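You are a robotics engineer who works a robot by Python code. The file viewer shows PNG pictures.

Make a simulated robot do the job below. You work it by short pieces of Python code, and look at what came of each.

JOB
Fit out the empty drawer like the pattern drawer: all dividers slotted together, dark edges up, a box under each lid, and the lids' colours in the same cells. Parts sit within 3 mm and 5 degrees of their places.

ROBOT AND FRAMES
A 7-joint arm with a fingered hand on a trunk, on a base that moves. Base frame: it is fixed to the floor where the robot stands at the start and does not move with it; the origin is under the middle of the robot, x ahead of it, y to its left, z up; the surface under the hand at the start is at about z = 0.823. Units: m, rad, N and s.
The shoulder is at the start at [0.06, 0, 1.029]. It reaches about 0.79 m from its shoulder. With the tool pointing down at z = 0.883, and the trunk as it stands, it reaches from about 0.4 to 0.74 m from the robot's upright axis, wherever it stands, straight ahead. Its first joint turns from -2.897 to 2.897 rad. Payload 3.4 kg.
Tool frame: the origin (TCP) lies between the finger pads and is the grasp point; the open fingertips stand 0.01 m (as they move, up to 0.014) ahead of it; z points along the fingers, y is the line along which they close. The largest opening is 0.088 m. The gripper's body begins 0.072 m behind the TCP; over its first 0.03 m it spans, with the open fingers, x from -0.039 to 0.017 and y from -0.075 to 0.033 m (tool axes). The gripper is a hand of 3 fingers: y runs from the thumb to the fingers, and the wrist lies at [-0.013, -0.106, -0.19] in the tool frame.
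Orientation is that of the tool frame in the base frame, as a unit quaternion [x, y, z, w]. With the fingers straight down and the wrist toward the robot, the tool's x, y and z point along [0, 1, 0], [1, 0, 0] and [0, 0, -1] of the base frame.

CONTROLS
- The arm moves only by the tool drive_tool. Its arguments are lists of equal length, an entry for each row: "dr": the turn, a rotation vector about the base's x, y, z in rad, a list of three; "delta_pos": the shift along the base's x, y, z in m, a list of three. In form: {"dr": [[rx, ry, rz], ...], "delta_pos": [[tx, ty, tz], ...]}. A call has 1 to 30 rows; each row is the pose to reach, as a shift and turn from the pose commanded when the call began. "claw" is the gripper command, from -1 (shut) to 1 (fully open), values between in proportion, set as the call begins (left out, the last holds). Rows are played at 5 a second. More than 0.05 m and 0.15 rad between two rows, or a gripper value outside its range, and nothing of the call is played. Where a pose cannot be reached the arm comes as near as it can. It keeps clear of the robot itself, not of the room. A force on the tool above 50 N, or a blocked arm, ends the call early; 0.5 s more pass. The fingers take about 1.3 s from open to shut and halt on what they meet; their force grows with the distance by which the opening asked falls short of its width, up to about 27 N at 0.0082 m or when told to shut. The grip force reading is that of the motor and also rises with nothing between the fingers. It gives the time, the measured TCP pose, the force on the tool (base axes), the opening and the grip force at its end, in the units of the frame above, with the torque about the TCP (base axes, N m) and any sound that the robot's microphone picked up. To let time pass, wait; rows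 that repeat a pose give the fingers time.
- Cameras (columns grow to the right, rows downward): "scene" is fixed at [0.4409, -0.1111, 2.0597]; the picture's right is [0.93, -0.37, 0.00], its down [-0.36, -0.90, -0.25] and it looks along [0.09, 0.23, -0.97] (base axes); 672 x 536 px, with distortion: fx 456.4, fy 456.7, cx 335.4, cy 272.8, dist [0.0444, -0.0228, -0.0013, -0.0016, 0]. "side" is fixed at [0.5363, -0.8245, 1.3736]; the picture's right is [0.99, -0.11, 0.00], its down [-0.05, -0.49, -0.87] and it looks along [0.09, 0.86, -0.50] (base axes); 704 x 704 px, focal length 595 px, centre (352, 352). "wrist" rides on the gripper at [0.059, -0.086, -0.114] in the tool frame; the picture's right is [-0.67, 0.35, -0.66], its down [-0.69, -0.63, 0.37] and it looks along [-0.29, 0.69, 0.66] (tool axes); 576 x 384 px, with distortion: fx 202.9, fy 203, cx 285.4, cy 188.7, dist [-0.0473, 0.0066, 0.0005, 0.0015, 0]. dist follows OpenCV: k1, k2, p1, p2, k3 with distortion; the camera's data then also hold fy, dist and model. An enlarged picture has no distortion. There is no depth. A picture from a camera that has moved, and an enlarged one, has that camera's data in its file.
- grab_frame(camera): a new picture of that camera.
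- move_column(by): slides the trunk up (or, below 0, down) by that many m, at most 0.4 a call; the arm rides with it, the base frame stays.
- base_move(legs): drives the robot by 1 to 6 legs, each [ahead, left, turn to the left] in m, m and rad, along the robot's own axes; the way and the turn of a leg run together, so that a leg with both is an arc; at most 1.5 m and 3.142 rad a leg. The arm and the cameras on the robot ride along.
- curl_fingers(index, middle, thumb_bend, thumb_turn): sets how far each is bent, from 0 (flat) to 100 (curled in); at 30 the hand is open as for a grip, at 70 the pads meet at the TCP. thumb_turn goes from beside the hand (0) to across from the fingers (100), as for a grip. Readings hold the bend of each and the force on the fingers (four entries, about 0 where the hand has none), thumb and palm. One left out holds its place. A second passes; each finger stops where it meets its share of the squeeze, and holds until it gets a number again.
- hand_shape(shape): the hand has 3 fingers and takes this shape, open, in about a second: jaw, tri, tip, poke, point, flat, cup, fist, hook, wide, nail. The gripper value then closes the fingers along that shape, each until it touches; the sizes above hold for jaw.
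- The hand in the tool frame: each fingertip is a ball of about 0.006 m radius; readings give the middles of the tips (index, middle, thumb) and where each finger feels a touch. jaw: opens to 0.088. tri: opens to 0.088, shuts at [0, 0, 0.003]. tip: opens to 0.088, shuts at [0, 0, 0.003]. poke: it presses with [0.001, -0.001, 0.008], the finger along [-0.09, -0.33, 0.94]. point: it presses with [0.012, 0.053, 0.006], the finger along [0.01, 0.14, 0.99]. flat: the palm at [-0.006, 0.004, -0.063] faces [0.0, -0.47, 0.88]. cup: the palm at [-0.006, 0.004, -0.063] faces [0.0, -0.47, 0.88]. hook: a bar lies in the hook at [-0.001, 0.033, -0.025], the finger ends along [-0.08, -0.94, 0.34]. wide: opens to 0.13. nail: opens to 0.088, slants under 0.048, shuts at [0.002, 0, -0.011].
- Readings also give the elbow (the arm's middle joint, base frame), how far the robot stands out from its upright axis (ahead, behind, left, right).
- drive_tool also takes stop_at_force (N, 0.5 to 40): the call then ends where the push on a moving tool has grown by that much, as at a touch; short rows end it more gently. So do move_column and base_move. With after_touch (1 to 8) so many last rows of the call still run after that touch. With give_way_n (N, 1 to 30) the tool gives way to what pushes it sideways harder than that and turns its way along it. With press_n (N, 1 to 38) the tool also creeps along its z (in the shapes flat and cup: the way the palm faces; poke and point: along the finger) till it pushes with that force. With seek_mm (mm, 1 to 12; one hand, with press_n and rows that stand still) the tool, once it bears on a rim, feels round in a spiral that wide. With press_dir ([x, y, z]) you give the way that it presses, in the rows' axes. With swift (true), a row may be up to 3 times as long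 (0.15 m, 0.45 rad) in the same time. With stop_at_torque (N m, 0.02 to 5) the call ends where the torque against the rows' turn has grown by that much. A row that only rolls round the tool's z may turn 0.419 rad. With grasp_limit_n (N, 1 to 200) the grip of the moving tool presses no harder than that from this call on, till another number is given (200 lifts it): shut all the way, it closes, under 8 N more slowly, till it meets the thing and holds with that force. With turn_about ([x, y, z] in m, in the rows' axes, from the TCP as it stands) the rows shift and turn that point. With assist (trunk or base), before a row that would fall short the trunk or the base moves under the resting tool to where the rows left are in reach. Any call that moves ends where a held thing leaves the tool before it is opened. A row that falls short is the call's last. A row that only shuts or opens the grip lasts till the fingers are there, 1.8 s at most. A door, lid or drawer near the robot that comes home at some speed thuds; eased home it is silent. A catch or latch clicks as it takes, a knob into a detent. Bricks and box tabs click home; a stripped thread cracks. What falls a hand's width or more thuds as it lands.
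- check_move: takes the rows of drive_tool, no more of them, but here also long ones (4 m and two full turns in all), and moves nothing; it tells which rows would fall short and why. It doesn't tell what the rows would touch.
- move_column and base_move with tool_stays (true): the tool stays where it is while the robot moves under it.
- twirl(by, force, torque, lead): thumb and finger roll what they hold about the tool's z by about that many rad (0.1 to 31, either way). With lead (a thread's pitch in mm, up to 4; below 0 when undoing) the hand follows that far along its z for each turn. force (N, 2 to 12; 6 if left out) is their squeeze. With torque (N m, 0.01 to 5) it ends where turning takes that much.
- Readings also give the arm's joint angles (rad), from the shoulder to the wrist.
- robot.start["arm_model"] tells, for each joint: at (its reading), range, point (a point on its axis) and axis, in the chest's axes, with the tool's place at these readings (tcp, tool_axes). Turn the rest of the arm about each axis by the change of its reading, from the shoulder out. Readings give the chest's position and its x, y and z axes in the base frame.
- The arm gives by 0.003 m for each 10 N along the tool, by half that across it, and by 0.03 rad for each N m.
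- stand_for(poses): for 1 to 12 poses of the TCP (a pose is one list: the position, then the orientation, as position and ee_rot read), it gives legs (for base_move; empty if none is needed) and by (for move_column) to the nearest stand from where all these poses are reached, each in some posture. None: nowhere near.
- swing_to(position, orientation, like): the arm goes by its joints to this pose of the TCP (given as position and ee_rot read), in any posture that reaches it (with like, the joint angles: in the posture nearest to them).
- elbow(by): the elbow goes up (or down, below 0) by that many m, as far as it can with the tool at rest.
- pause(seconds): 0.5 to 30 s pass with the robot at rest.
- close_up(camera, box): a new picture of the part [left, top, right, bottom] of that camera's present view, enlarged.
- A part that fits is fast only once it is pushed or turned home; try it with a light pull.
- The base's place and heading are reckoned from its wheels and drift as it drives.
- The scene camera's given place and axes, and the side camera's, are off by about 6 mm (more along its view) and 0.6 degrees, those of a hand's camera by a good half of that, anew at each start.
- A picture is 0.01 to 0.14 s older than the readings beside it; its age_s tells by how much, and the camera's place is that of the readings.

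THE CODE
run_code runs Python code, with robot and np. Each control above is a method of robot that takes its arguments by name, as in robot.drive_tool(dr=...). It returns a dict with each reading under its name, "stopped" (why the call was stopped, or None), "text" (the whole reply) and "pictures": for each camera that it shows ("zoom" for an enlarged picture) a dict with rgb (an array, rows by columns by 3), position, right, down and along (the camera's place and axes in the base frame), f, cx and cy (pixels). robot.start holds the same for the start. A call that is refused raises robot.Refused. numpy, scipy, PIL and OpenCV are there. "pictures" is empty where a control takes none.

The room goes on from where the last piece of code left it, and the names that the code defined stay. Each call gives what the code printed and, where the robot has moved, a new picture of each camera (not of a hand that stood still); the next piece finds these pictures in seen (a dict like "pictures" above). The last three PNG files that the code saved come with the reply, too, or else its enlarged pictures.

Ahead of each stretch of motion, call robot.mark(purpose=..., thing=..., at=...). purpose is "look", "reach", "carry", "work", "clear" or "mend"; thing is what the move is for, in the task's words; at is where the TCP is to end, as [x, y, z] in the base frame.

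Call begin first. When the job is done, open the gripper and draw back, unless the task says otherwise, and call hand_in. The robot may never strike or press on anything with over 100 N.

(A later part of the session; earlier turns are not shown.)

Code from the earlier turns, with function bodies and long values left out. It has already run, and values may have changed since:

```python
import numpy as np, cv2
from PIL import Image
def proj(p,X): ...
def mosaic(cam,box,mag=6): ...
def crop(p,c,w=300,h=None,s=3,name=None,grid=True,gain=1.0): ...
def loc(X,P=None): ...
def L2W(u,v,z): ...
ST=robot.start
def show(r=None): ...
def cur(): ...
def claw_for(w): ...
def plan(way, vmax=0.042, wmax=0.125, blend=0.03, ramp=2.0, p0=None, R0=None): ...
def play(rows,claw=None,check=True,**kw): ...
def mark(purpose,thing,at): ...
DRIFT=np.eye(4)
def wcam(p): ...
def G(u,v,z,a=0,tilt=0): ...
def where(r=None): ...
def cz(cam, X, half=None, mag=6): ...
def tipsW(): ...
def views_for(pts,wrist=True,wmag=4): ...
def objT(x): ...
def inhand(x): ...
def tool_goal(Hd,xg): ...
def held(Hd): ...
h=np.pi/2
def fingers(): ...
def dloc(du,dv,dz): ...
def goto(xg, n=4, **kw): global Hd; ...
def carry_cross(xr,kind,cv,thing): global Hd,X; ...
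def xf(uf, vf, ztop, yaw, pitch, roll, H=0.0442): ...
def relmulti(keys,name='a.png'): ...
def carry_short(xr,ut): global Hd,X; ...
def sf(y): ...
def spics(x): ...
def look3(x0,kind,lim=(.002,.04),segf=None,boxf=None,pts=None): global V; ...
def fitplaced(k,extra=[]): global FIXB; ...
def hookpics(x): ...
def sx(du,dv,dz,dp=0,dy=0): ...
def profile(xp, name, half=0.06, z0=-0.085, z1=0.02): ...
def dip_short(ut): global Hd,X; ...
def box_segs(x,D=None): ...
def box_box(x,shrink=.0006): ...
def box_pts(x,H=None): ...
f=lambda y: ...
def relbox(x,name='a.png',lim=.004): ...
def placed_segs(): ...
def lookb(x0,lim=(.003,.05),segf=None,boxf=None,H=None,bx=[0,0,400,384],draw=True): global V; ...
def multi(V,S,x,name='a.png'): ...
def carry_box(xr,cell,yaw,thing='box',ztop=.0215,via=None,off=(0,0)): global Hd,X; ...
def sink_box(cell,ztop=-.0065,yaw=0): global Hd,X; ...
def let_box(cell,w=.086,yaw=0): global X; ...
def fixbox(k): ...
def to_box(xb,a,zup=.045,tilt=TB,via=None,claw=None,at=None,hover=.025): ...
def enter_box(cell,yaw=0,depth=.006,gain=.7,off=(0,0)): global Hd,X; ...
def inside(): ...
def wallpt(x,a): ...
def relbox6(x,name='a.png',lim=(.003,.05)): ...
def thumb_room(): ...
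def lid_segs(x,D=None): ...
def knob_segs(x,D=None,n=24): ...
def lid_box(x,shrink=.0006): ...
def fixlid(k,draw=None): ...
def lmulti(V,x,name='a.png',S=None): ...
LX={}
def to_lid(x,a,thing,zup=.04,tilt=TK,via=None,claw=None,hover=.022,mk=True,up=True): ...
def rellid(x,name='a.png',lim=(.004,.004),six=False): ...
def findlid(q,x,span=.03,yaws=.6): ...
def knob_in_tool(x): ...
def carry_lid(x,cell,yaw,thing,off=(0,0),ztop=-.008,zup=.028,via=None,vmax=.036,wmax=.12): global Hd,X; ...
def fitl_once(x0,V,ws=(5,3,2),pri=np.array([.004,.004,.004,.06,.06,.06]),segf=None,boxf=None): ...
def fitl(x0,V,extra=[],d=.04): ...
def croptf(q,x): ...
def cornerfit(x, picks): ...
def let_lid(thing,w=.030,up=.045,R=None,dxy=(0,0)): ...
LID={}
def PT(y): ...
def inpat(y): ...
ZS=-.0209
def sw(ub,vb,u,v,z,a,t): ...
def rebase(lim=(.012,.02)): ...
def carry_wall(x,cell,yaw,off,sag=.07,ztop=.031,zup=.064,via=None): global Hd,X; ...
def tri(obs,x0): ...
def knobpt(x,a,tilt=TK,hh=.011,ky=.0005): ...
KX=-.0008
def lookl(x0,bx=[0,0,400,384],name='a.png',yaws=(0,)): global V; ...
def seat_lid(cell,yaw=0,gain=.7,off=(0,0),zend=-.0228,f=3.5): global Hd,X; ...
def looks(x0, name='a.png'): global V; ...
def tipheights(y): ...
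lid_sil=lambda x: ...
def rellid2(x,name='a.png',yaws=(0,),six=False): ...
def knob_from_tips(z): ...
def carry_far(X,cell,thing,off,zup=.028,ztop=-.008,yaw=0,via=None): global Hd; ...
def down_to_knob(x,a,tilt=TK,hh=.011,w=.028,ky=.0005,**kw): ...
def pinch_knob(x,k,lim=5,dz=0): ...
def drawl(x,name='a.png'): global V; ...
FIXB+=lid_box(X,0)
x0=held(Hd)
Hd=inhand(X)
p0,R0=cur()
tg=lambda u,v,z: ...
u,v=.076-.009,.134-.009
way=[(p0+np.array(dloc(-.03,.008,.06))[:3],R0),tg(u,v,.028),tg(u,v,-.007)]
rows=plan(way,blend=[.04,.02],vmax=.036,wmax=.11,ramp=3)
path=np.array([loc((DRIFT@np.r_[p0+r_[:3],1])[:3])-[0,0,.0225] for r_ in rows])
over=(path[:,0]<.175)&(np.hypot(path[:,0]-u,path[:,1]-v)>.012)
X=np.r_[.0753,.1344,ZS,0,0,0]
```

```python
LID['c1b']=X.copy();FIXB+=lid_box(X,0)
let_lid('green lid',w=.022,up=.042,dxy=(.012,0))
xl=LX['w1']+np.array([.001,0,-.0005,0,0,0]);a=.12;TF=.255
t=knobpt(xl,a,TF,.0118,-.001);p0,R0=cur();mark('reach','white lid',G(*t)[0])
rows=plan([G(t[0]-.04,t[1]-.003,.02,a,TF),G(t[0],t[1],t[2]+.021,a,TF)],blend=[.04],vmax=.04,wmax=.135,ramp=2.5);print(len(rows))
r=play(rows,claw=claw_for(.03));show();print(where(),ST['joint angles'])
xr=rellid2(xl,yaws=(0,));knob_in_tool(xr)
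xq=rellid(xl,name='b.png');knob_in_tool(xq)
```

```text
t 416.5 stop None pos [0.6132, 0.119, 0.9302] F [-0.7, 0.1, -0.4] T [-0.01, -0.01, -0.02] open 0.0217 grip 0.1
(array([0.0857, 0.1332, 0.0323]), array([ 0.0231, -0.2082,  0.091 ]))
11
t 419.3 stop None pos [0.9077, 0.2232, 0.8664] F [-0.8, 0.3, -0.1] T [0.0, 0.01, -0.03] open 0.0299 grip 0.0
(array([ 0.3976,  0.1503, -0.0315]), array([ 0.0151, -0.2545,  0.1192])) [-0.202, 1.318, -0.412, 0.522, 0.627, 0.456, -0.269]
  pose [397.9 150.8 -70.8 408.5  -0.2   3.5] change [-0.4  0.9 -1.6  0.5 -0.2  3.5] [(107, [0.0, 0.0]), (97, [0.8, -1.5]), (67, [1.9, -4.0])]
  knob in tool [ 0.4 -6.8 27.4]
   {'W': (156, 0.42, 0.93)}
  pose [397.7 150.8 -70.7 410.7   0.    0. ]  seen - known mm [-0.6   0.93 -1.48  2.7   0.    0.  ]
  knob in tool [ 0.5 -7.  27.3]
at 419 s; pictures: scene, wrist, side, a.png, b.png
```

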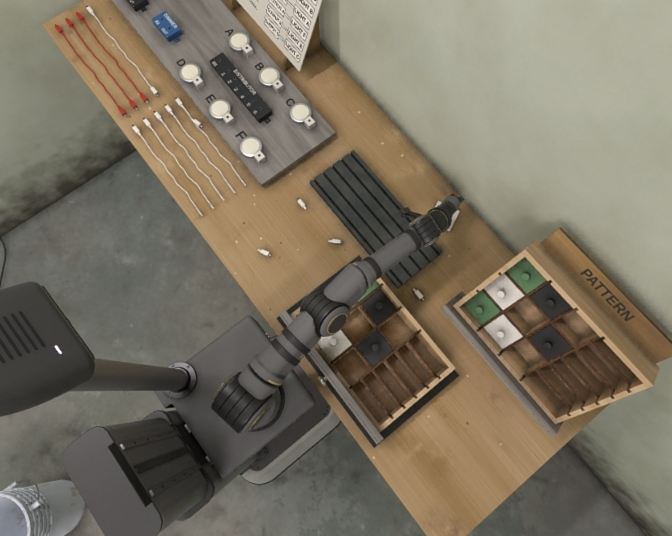

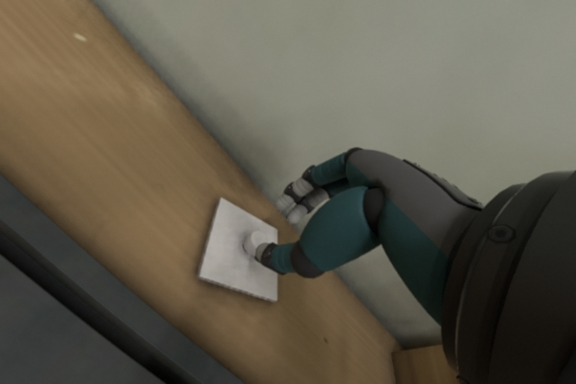

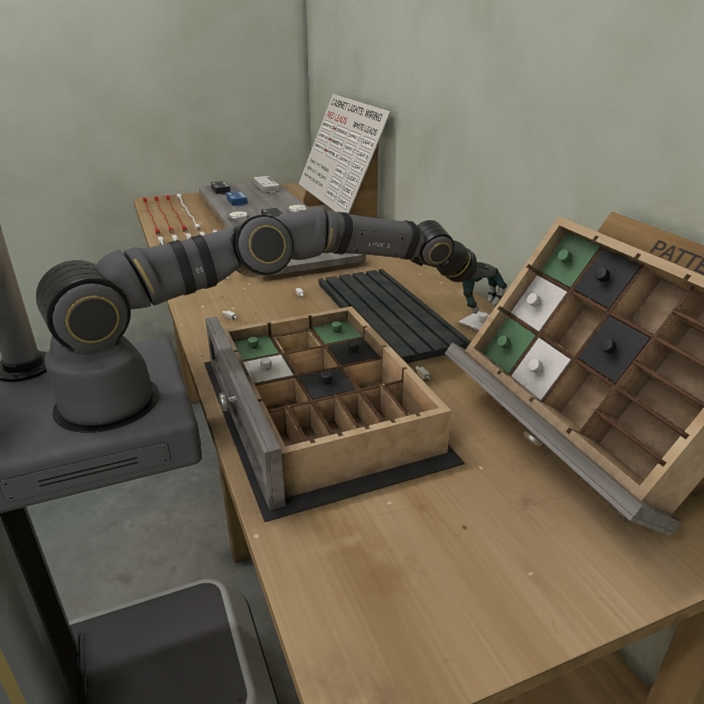

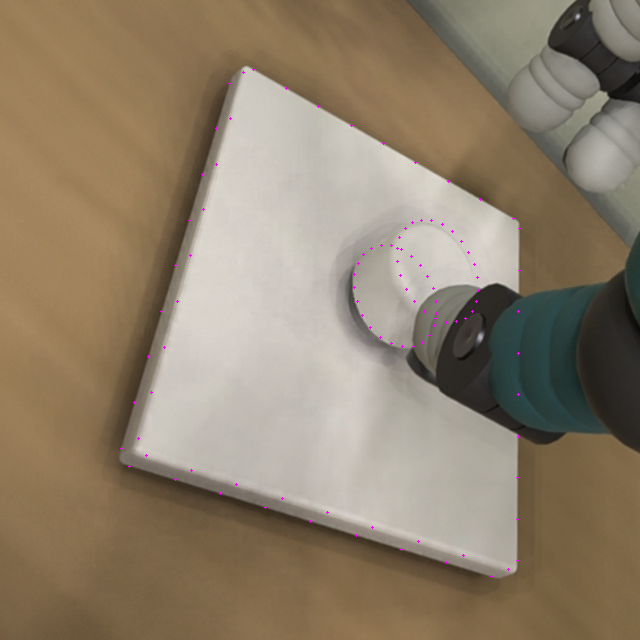

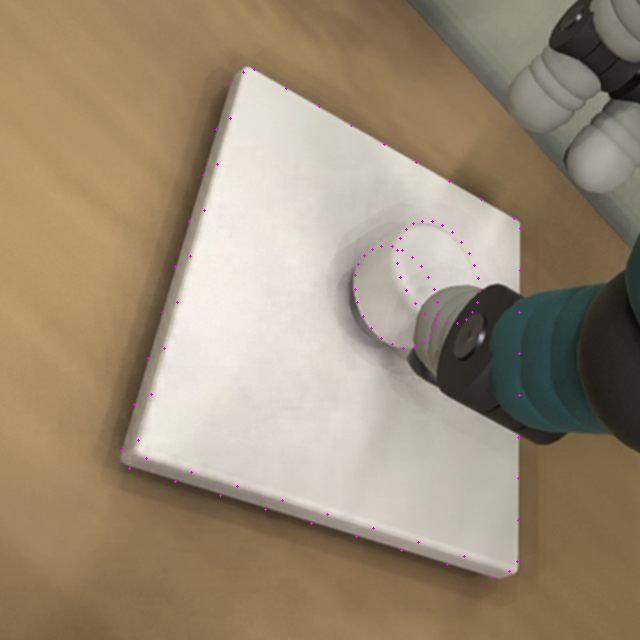

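```python
xr=np.r_[(xr+xq)[:4]/2,0,0]
k=down_to_knob(xr,a,TF,.011,.026,-.001,stop_at_force=1.8)
if abs(k[0]-KX)<.002 and abs(k[1])<.004 and k[2]<.0046: 
    k[0]=KX+(k[0]-KX)*.7
    xr2=pinch_knob(xr,k,dz=-.0004)
```

```text
t 421.2 stop stopped in row 5: the force on the tool changed by as much as was asked; the commanded pose now lies on the row's line, as far along as the tool got pos [0.9093, 0.226, 0.8429] F [0.5, 0.2, 1.0] T [0.01, -0.01, 0.03] open 0.0244 grip 0.1
(array([ 0.4   ,  0.1526, -0.055 ]), array([ 0.0163, -0.2561,  0.1192]))
  tips [[0.0045, 0.0194, 0.0044], [-0.0098, 0.0177, 0.003], [0.0002, -0.0206, 0.0031]] touch None forces [0.0, 0.0, 0.1, 0.1, 0.4, 0.0] bend [58.0, 59.0, 59.0, 100.0]
  knob in tool [-1.5 -3.5  4. ]
  tips above plate [16.4 17.3  7.5] from axis [23.  21.9 16.9]
t 423.5 stop None pos [0.9077, 0.225, 0.8441] F [0.2, -0.7, 0.7] T [0.01, 0.03, 0.01] open 0.0098 grip 5.0
  tips [[0.0056, 0.0105, 0.0038], [-0.0099, 0.0121, 0.0033], [0.0001, -0.013, 0.0033]] touch [[0.002, 0.0073, 0.003], [-0.0084, 0.0075, 0.0036], [-0.0007, -0.0092, 0.004]] forces [3.9, 2.3, 0.0, 0.0, 5.2, 0.1] bend [66.0, 65.0, 65.0, 100.0]
  knob in tool [-3.  -0.3  6. ]
  tips above plate [15.9 16.8 10.4] from axis [13.1 13.3 13.3]
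  pose [400.8 147.1 -71.6 380.  -29.4  -0.1] change [  1.1  -2.1  -0.8 -29.6 -29.4  -0.1] [(75, [0.0, 0.0]), (75, [-0.0, 0.0]), (72, [-3.3, 3.0]), (68, [-1.4, 2.2])]
at 424 s; pictures: scene, wrist, side, a.png
```

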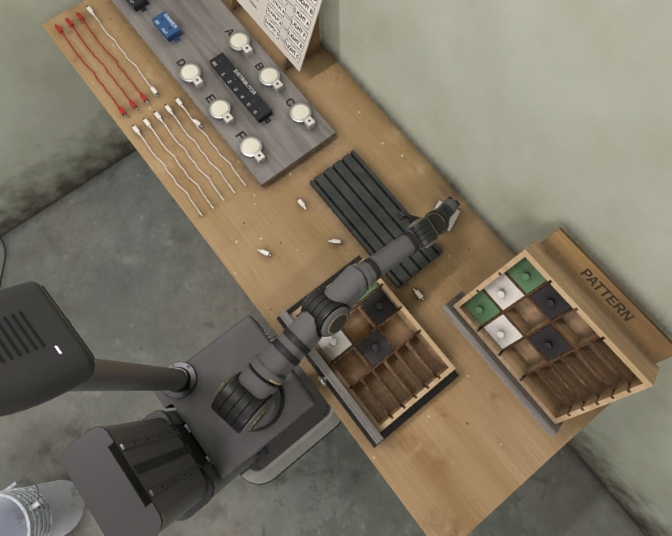

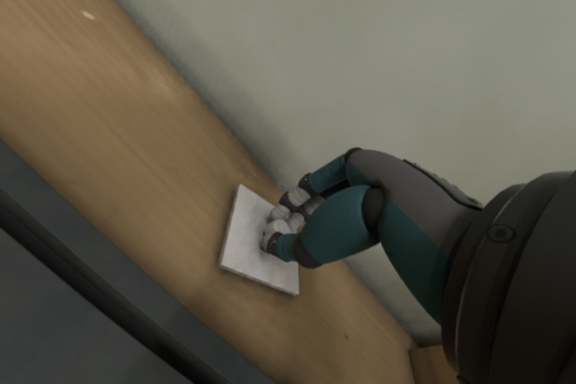

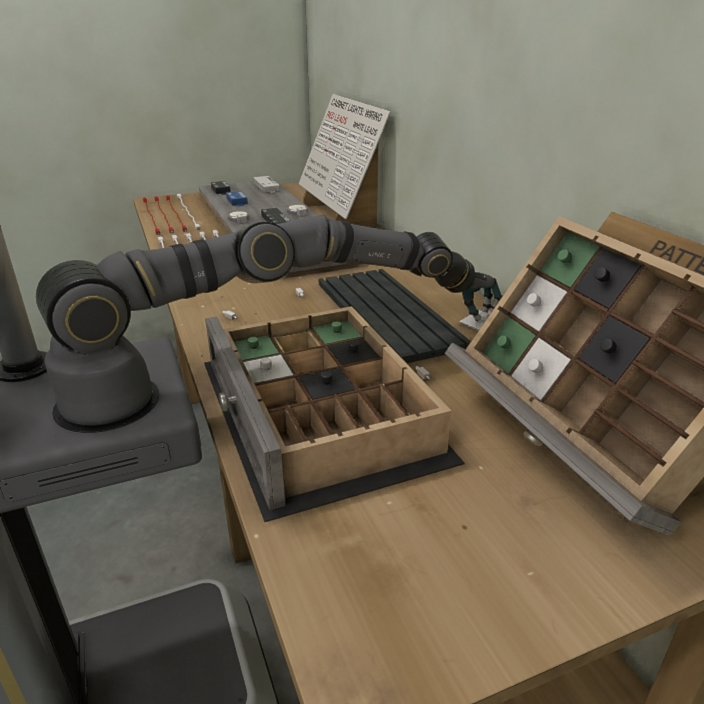

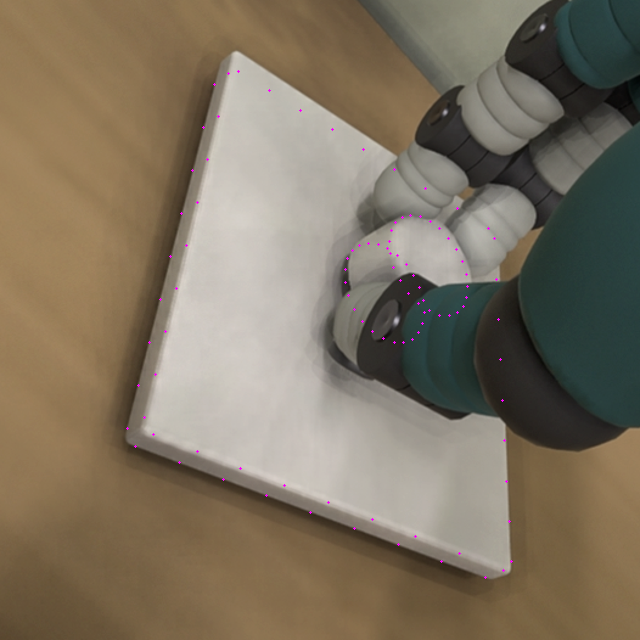

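```python
V={'W':wcam(mosaic('wrist',[150,120,380,350],mag=4))}
y=cornerfit(xr2,[(236,52,0),(140,428,0),(126,440,-.0045),(510,569,0),(492,578,-.0045)]);print(np.round(y*1000,1))
y2,sc,inf=fitl_once(y,V,ws=(3,2.5,2));print(np.round(y2*1000,1),sc,inf);lmulti(V,y2,'b.png');knob_in_tool(y2)
Tl=np.linalg.inv(objT(y2));print('tips in lid frame',np.round([(Tl@np.r_[p,1])[:3]*1000 for p in tipsW()],1))
P=L2W(.398,.15,-.057);q=cz('side',P);c=proj(q,P)[0];crop(q,c,w=240,h=200,s=5,name='a.png',gain=1.5)
```

```text
corner res px [ 0.  0.  2.  0. -3. -0.  2.  1. -1. -1.]
[399.8 148.2 -69.1 389.9 -16.8 -33.7]
[399.  148.5 -68.5 391.9  -7.5 -35.6] 71.96155603722904 {'W': (149, 0.36)}
  knob in tool [-3.6 -0.9  3.6]
tips in lid frame [[ 13.3   5.9  13.2]
 [ 10.5  -9.4  14.1]
 [-10.4   6.8   8.6]]
at 424 s; pictures: b.png, a.png
```

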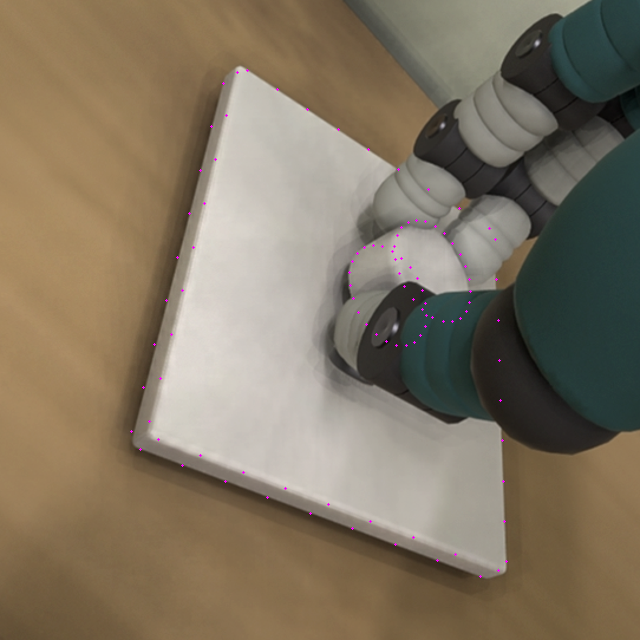

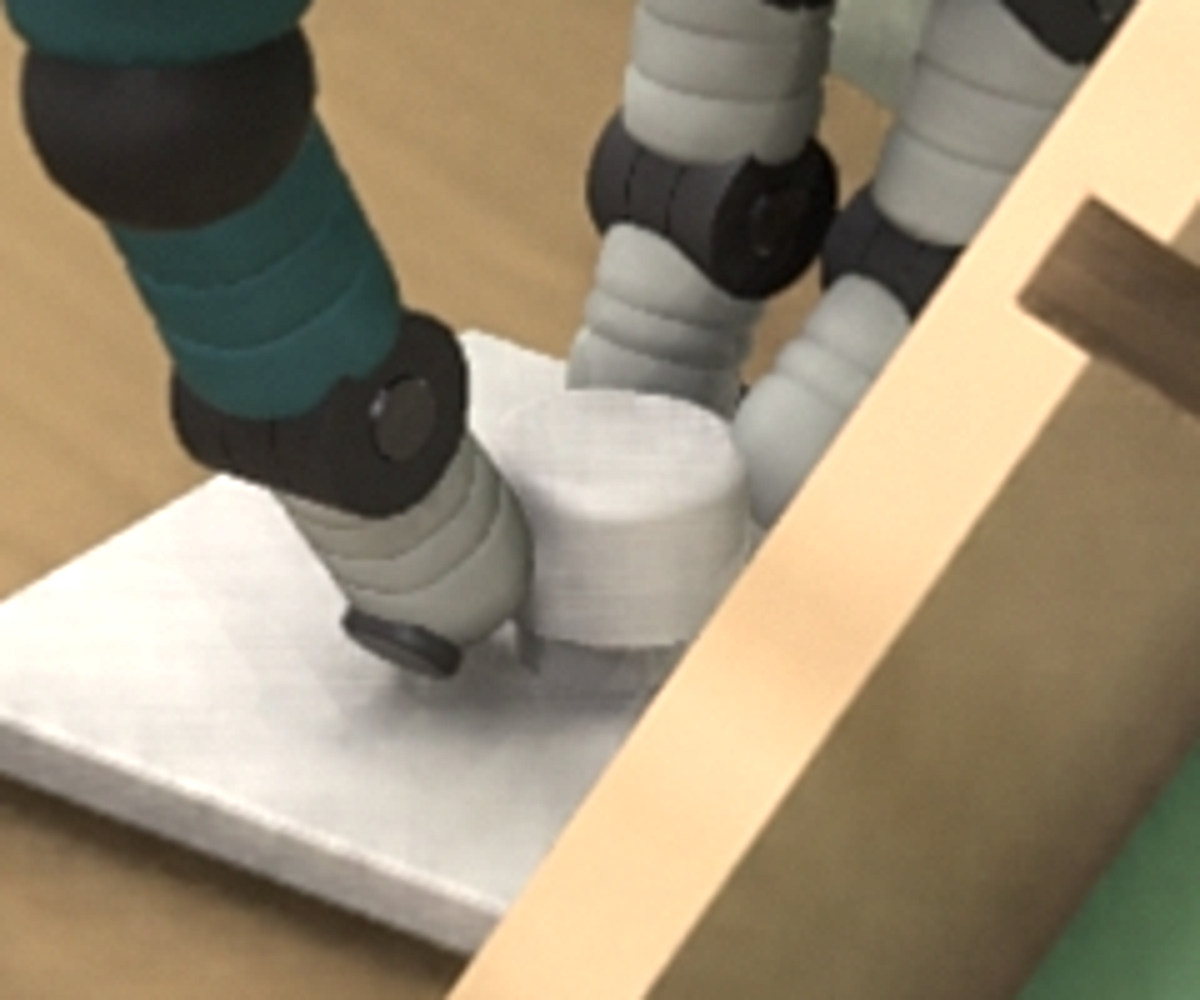

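```python
X=(y+y2)/2;Hd=inhand(X)
mark('carry','white lid',G(0,.134,-.006)[0])
p0,R0=cur();r=play(plan([(p0+np.array(dloc(-.004,0,.03))[:3],R0)],vmax=.016,ramp=1.5));show();fingers()
x0=held(Hd);knob_in_tool(np.r_[knob_from_tips(x0[2]),x0[3:]])
V={'W':wcam(mosaic('wrist',[150,120,380,350],mag=4))}
out=sorted([fitl_once(x0+np.array([0,0,0,dy,0,dr]),V,ws=(6,3,2)) for dy in(0,-.05,.05) for dr in(0,-.04)],key=lambda o:-o[1]);xq=out[0][0];print(np.round(x0*1000,1),np.round(xq*1000,1),[int(o[1]) for o in out]);lmulti(V,xq);knob_in_tool(xq)
```

```text
t 424.7 stop None pos [0.9039, 0.2234, 0.8724] F [-0.4, 0.9, -0.8] T [-0.02, -0.01, 0.0] open 0.0096 grip 4.6
  tips [[0.005, 0.0103, 0.0029], [-0.0099, 0.0121, 0.0033], [0.0001, -0.013, 0.0033]] touch [[0.0018, 0.007, 0.0029], [-0.0081, 0.0083, 0.0031], [-0.0004, -0.0089, 0.0038]] forces [3.7, 2.2, 0.0, 0.2, 4.9, 0.0] bend [66.0, 65.0, 65.0, 100.0]
  knob in tool [-3.6 -0.5  4. ]
[395.3 147.9 -40.5 390.9 -12.1 -34.6] [409.8 142.7 -60.8 403.    4.5 -64.8] [128, 83, 72, 63, 54, 33]
  knob in tool [-11.1   7.3  27. ]
at 425 s; pictures: scene, wrist, side, a.png
```

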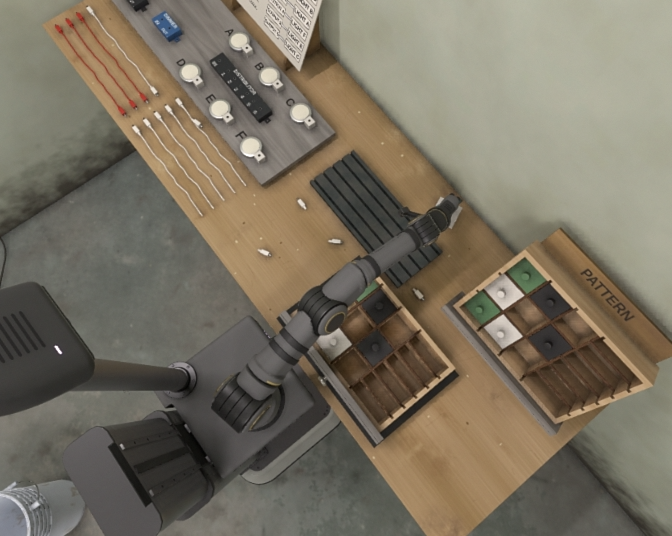

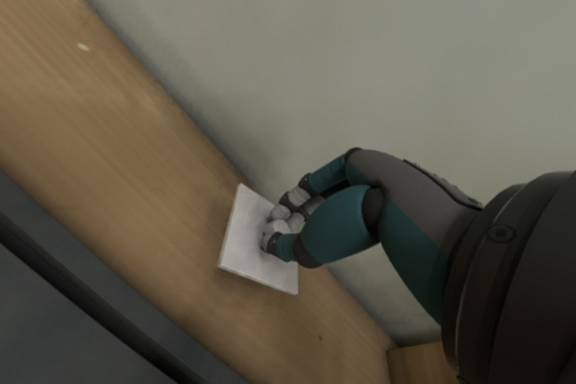

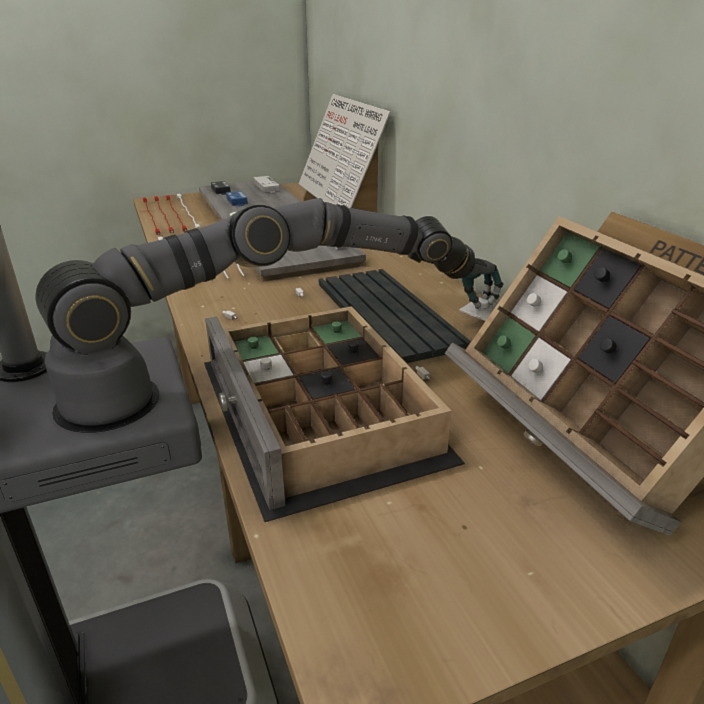

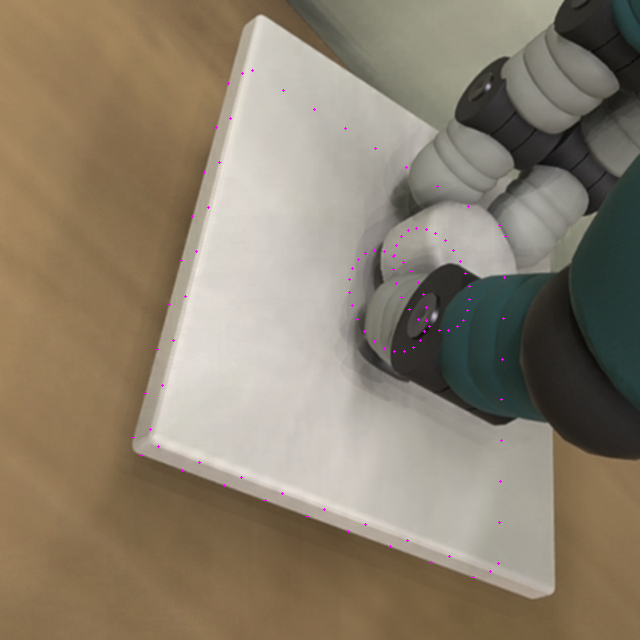

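```python
X=x0.copy();X[5]-=.01
Hd=inhand(X);p0,R0=cur();tg=lambda u,v,z:tool_goal(Hd,np.array([u,v,z,h,0,0]))
u,v=0,.134-.009
way=[(p0+np.array(dloc(-.03,0,.06))[:3],R0),tg(u,v,.03),tg(u,v,-.007)]
rows=plan(way,blend=[.04,.02],vmax=.036,wmax=.11,ramp=3);print(len(rows))
path=np.array([loc((DRIFT@np.r_[p0+r_[:3],1])[:3])-[0,0,.0225] for r_ in rows]);print(np.round(path,3).tolist())
over=(path[:,0]<.18)&(np.hypot(path[:,0]-u,path[:,1]-v)>.012);assert path[over,2].min()>.01
r=play(rows);show();print(where(),ST['joint angles']);fingers();print(np.round(held(Hd)*1000,1))
X=lookl(held(Hd),yaws=(0,-.06,.06))
```

```text
17
[[0.392, 0.152, -0.043], [0.384, 0.152, -0.028], [0.369, 0.151, -0.004], [0.34, 0.15, 0.011], [0.307, 0.148, 0.014], [0.275, 0.145, 0.015], [0.243, 0.143, 0.015], [0.21, 0.141, 0.016], [0.178, 0.139, 0.017], [0.146, 0.136, 0.018], [0.114, 0.134, 0.019], [0.082, 0.132, 0.02], [0.049, 0.13, 0.021], [0.017, 0.127, 0.022], [-0.003, 0.126, 0.008], [-0.004, 0.126, -0.009], [-0.004, 0.126, -0.014]]
t 428.6 stop None pos [0.5289, 0.0883, 0.9085] F [-0.3, 0.2, 0.5] T [0.0, 0.0, 0.01] open 0.0088 grip 4.7
(array([-0.0038,  0.1274,  0.0106]), array([ 0.1363, -0.1856,  1.2946])) [0.846, 0.15, 0.585, 2.293, 0.984, 1.0, -2.241]
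  tips [[0.0053, 0.0093, 0.0041], [-0.0091, 0.011, 0.0026], [0.0005, -0.0124, 0.0032]] touch [[0.0026, 0.0069, 0.0028], [-0.0064, 0.0082, 0.0029], [-0.0006, -0.0077, 0.0035]] forces [3.5, 2.5, 0.1, 0.0, 4.8, 0.0] bend [66.0, 65.0, 65.0, 100.0]
[   0.   126.5   -4.4 1570.6   -7.    -3.6]
  wrist n 252 med 0.15 inl 0.89 corr [ 0.1419  0.1079  0.5927 -3.3113 -0.6762  1.0283]
  pose [  -0.9  127.6   -4.6 1548.5  -14.   -43.5] [155, 155, 140, 135, 74, 72] {'S': (56, 0.52), 'D': (97, 0.3), 'W': (154, 0.44)}
at 429 s; pictures: scene, wrist, side, a.png
```

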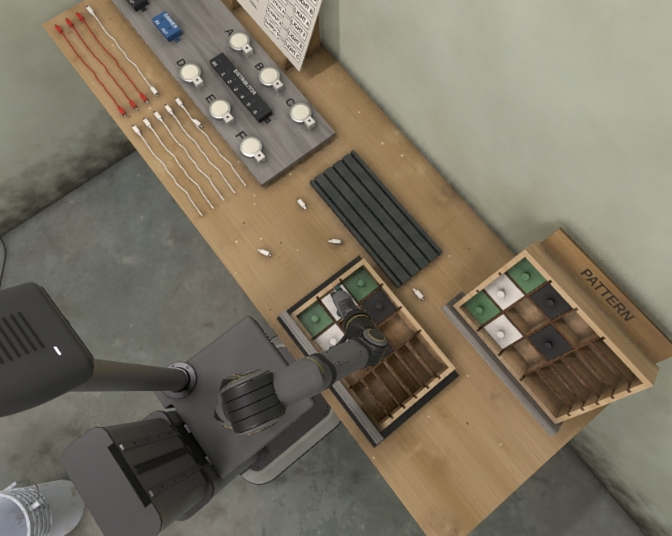

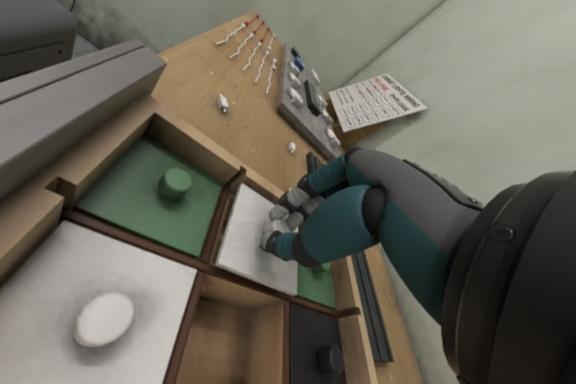

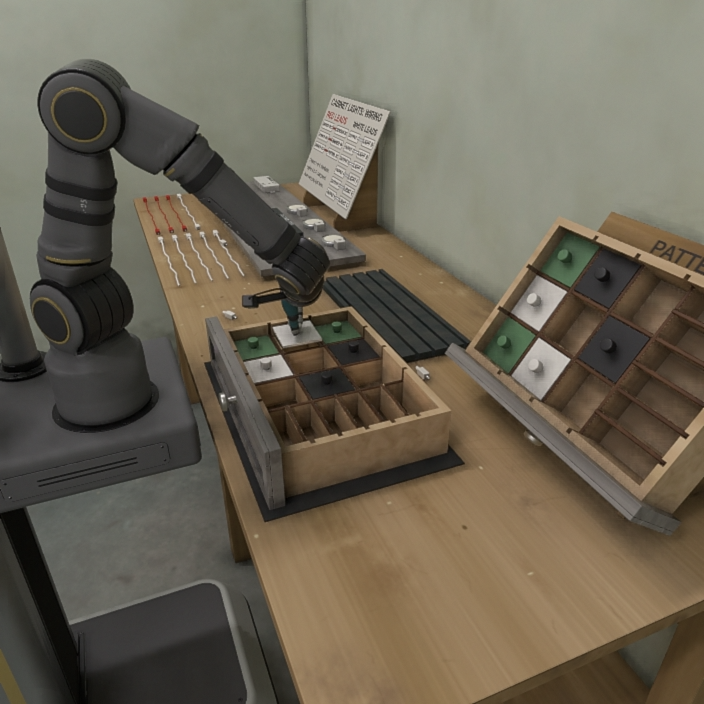

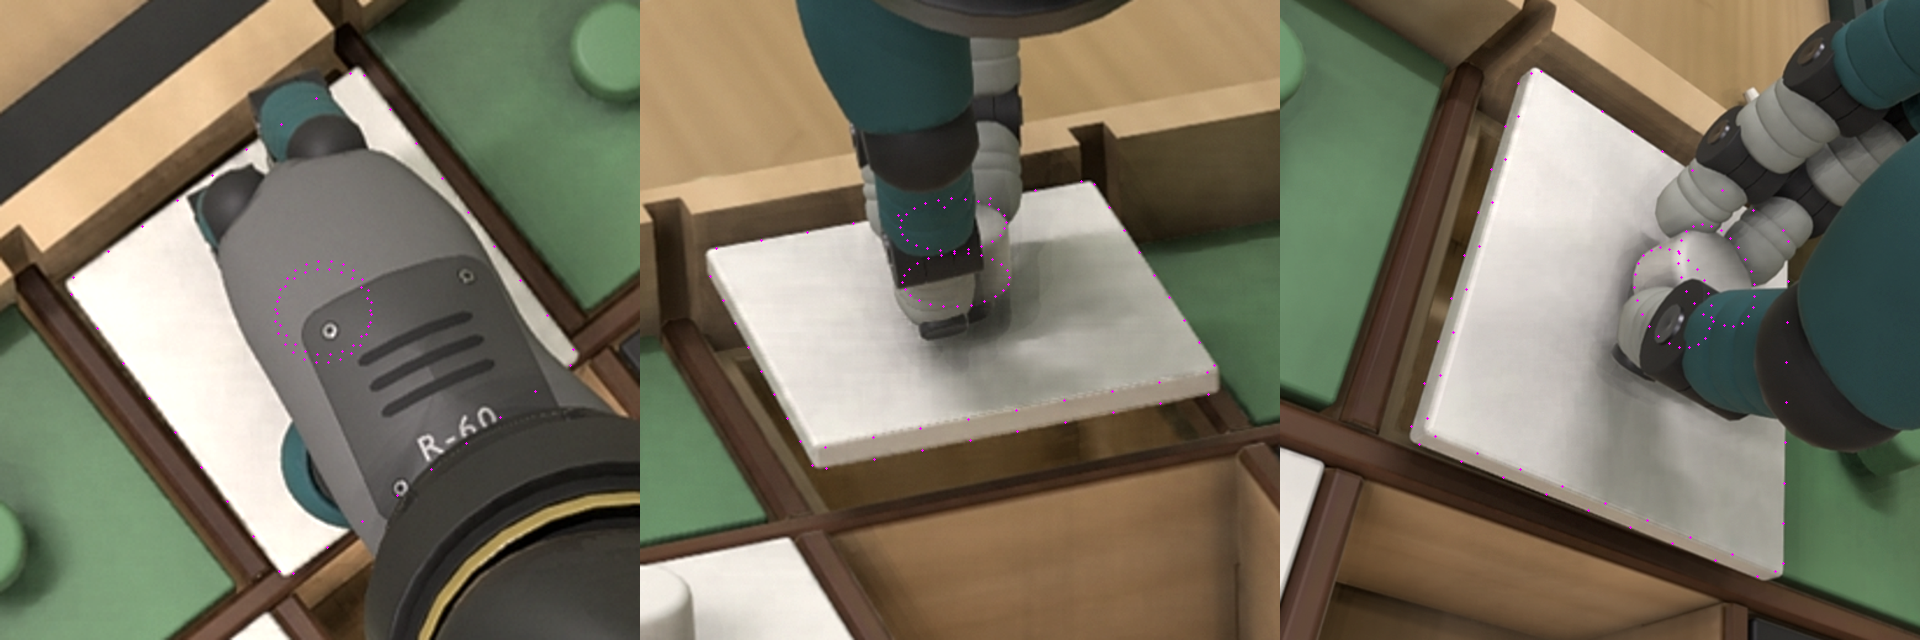

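```python
r=goto([0,.1325,-.012,h-.003,-.003,-.007],n=5,stop_at_force=3);fingers();print(np.round(held(Hd)*1000,1))
X=lookl(held(Hd),yaws=(0,-.02,.02))
```

```text
t 430.0 stop None pos [0.5295, 0.0927, 0.901] F [0.5, 0.5, 0.1] T [0.0, 0.02, 0.0] open 0.0085 grip 4.9
  tips [[0.0053, 0.0093, 0.0041], [-0.0101, 0.0121, 0.0031], [0.0001, -0.0129, 0.0029]] touch [[0.003, 0.0066, 0.0024], [-0.0061, 0.0083, 0.0026], [-0.0006, -0.0074, 0.0043]] forces [3.3, 2.7, 0.0, 0.0, 4.8, 0.0] bend [66.0, 65.0, 66.0, 100.0]
[   0.7  131.1  -12.1 1567.3   -0.1   -7.7]
  wrist n 286 med 0.12 inl 0.89 corr [-0.0257  0.2389  0.5302 -3.1939 -1.5168  0.6029]
  pose [   0.3  131.6  -11.6 1577.3   -3.7   -7.5] [150, 150, 149, 117, 112, 98] {'S': (53, 0.48), 'D': (93, 0.42), 'W': (144, 0.3)}
at 430 s; pictures: scene, wrist, side, a.png
```

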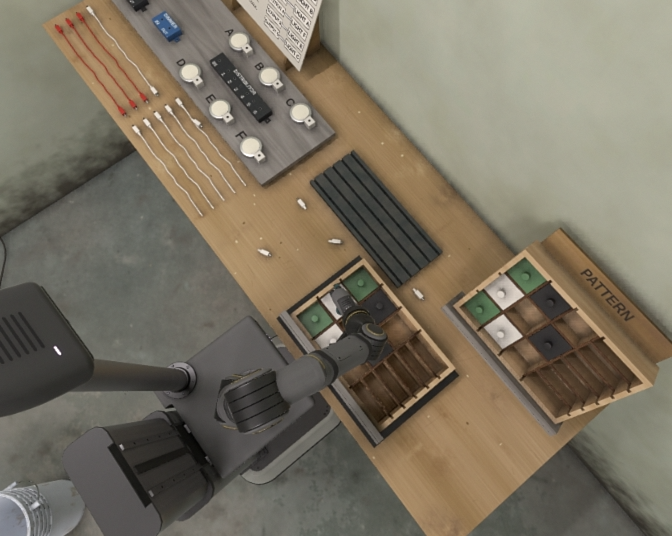

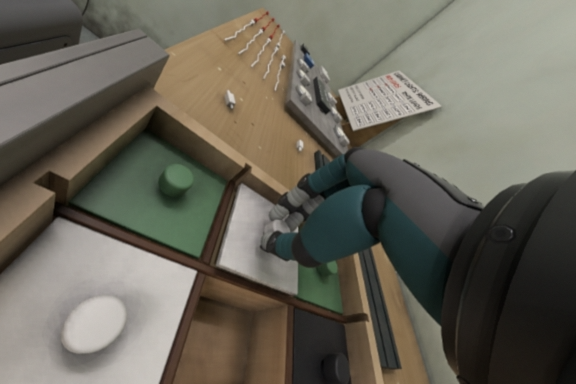

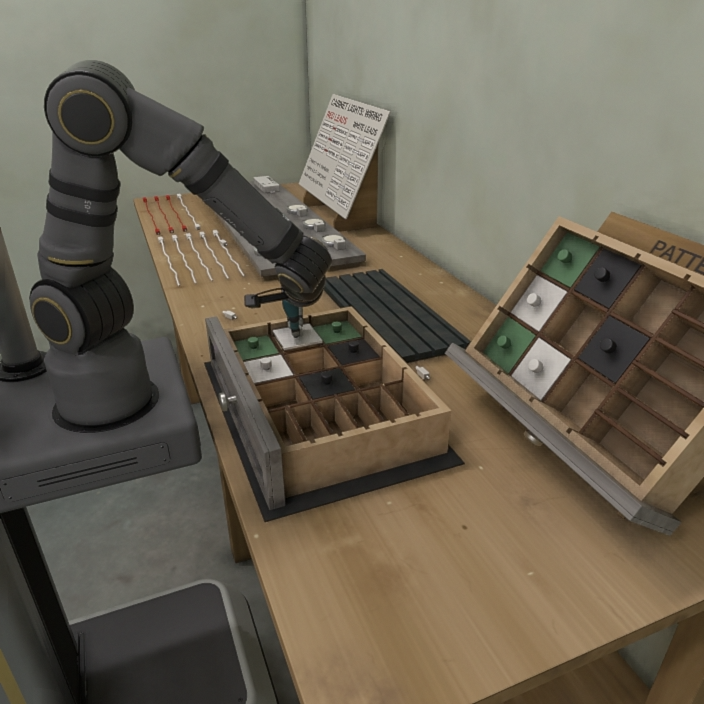

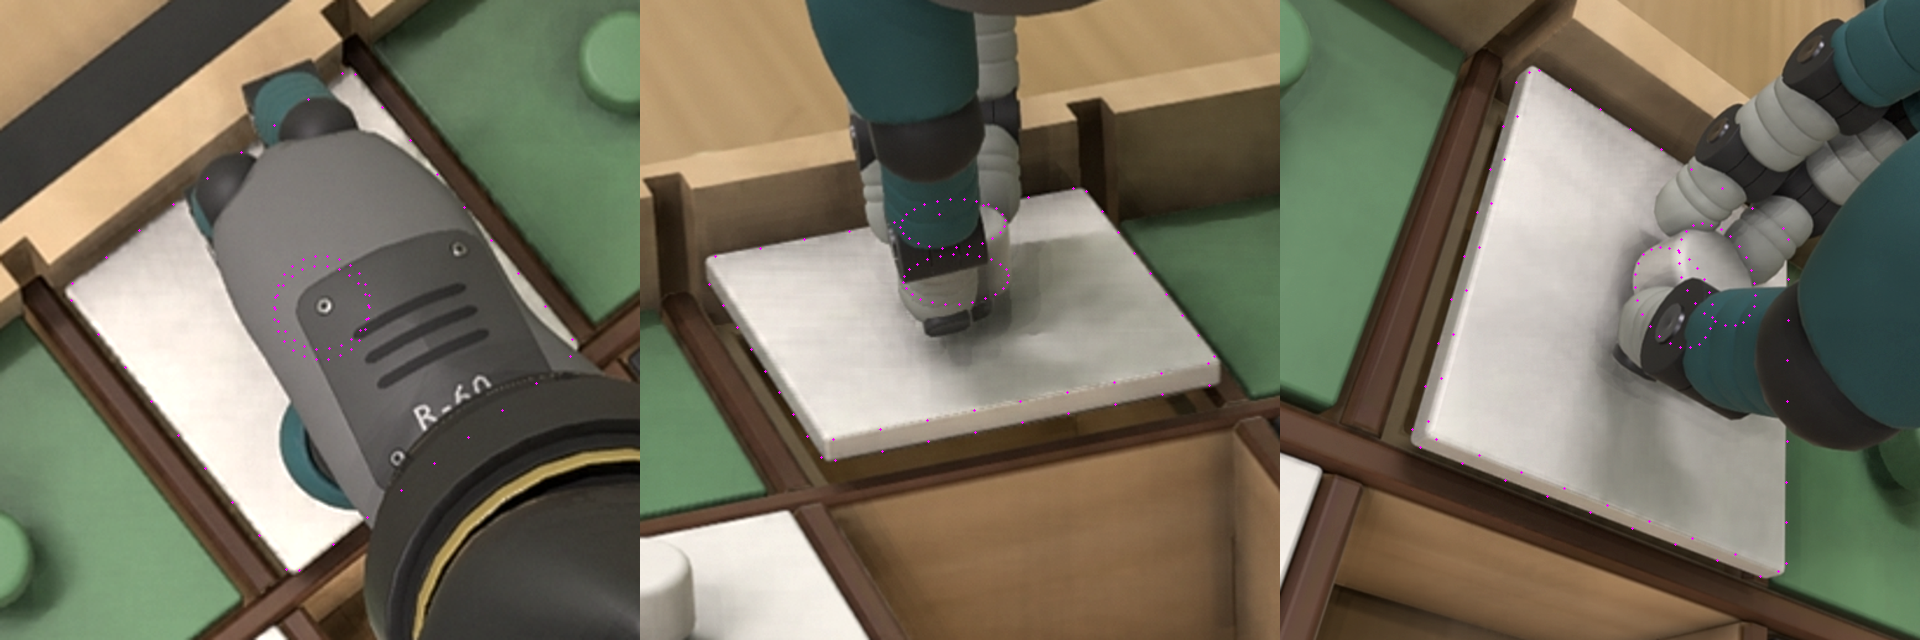

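```python
seat_lid('c1m',yaw=h+.002)
X=np.r_[0,.1337,ZS,h,0,0];drawl(X)
x,sc,inf=fitl_once(X,V,ws=(4,3,2));print(np.round(x*1000,1),sc,inf)
```

```text
t 432.3 stop stopped in row 7: the force on the tool changed by as much as was asked; the commanded pose now lies on the row's line, as far along as the tool got pos [0.5272, 0.0954, 0.8911] F [-0.7, -0.6, 1.9] T [-0.04, 0.02, -0.04] open 0.0084 grip 5.3
  tips [[0.0053, 0.0093, 0.0041], [-0.0101, 0.0121, 0.0031], [0.0001, -0.0129, 0.0029]] touch [[0.0032, 0.0055, 0.0019], [-0.0062, 0.0086, 0.0025], [-0.0017, -0.0075, 0.0041]] forces [3.6, 3.0, 0.0, 0.1, 5.3, 0.1] bend [66.0, 65.0, 66.0, 100.0]
  predicted [  -1.2  134.8  -21.6 1577.8    4.3   -1.4]
  wrist n 225 med 0.14 inl 0.84 corr [-0.1543  0.0632 -0.0223 -0.183  -0.891  -0.5081]
[  -0.7  133.9  -20.6 1565.8   -7.9   -5.2] 110.75285778963575 {'S': (33, 0.86), 'D': (56, 0.32), 'W': (85, 0.15)}
at 432 s; pictures: scene, wrist, side, a.png
```

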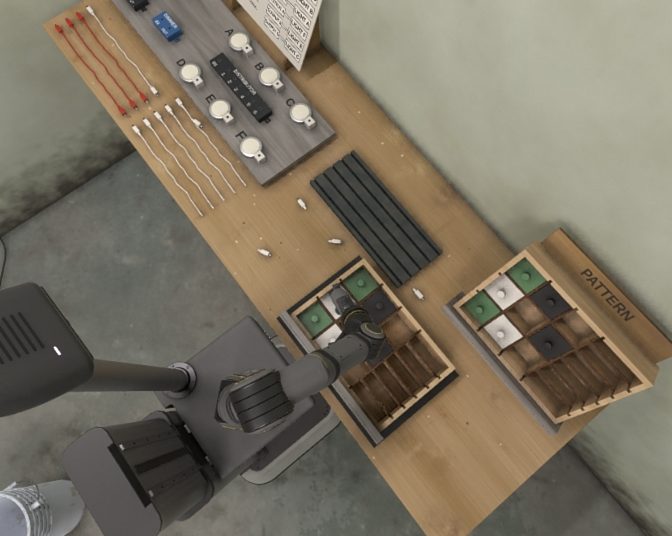

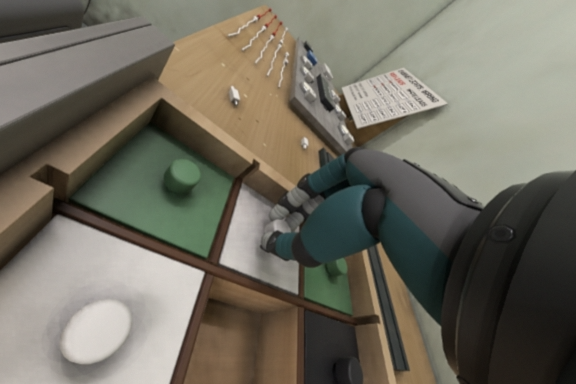

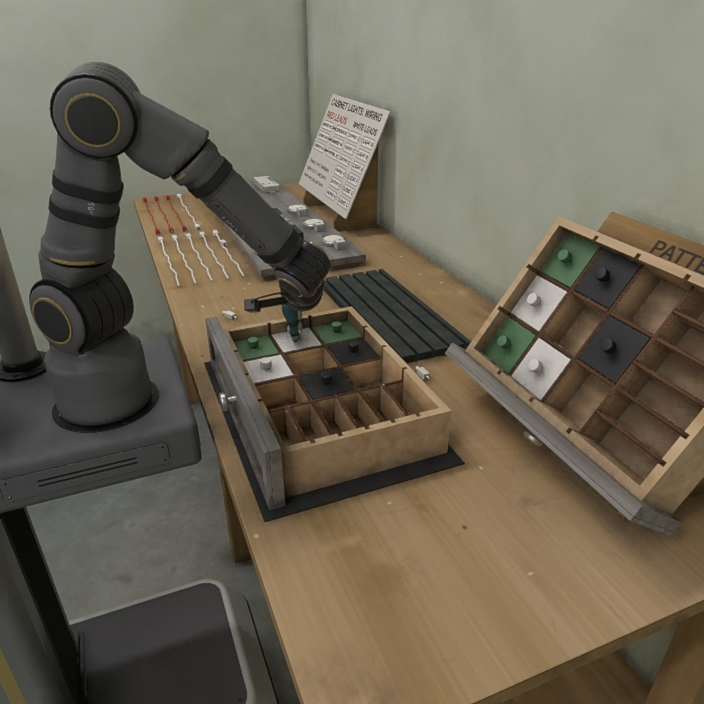

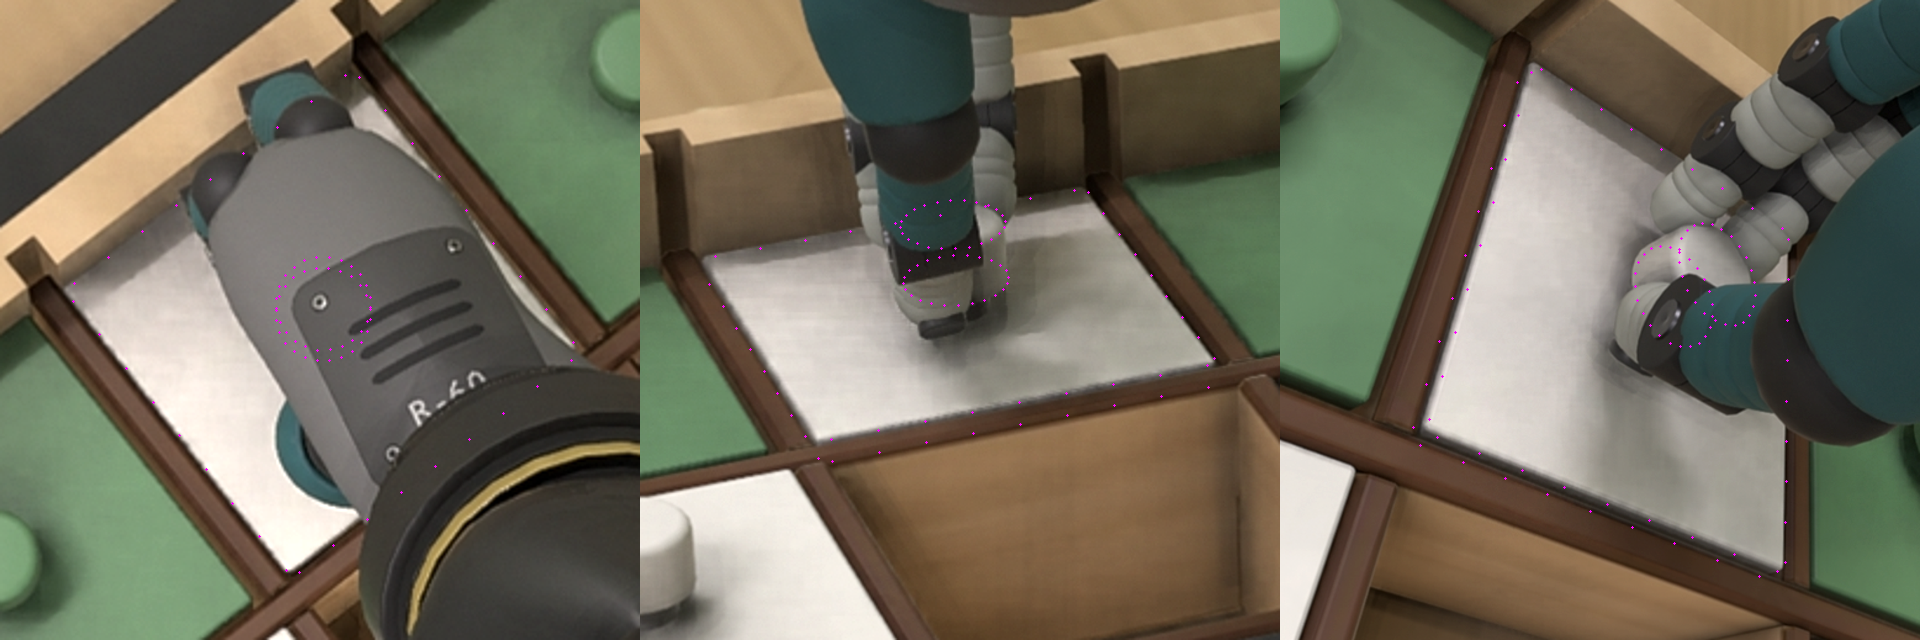

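```python
let_lid('white lid',w=.022,up=.045)
pg,Rg=G(-.03,.40,.13,1.2,.1);p0,R0=cur();mark('clear','drawer',pg)
rows=plan([(p0+np.array(dloc(0,.04,.06))[:3],R0),(pg,Rg)],blend=.05,vmax=.04,ramp=2.5);print(len(rows))
r=play(rows,claw=1);show();print(where())
pts=np.array([L2W(i*.15,j*.2,0) for i in(1,-1) for j in(1,-1)])
VF=views_for(pts,wrist=False)
for k,n in(('S','a.png'),('D','b.png')):
    im=Image.fromarray(np.clip(VF[k]['rgb']*1.25,0,255).astype(np.uint8));s_=1300/max(im.size);im.resize((int(im.size[0]*s_),int(im.size[1]*s_)),Image.LANCZOS).save(n)
```

```text
t 434.1 stop None pos [0.5273, 0.0947, 0.9364] F [0.5, 0.0, 0.7] T [0.01, 0.02, 0.0] open 0.0193 grip 0.0
(array([-0.0036,  0.134 ,  0.0385]), array([ 0.1159, -0.1367,  1.3147]))
10
t 437.4 stop None pos [0.4282, 0.342, 1.0269] F [-0.1, -0.3, 0.4] T [0.02, 0.01, -0.01] open 0.0861 grip 0.0
(array([-0.0291,  0.3992,  0.129 ]), array([ 0.0586, -0.0888,  1.1946]))
at 437 s; pictures: scene, wrist, side, a.png, b.png
```

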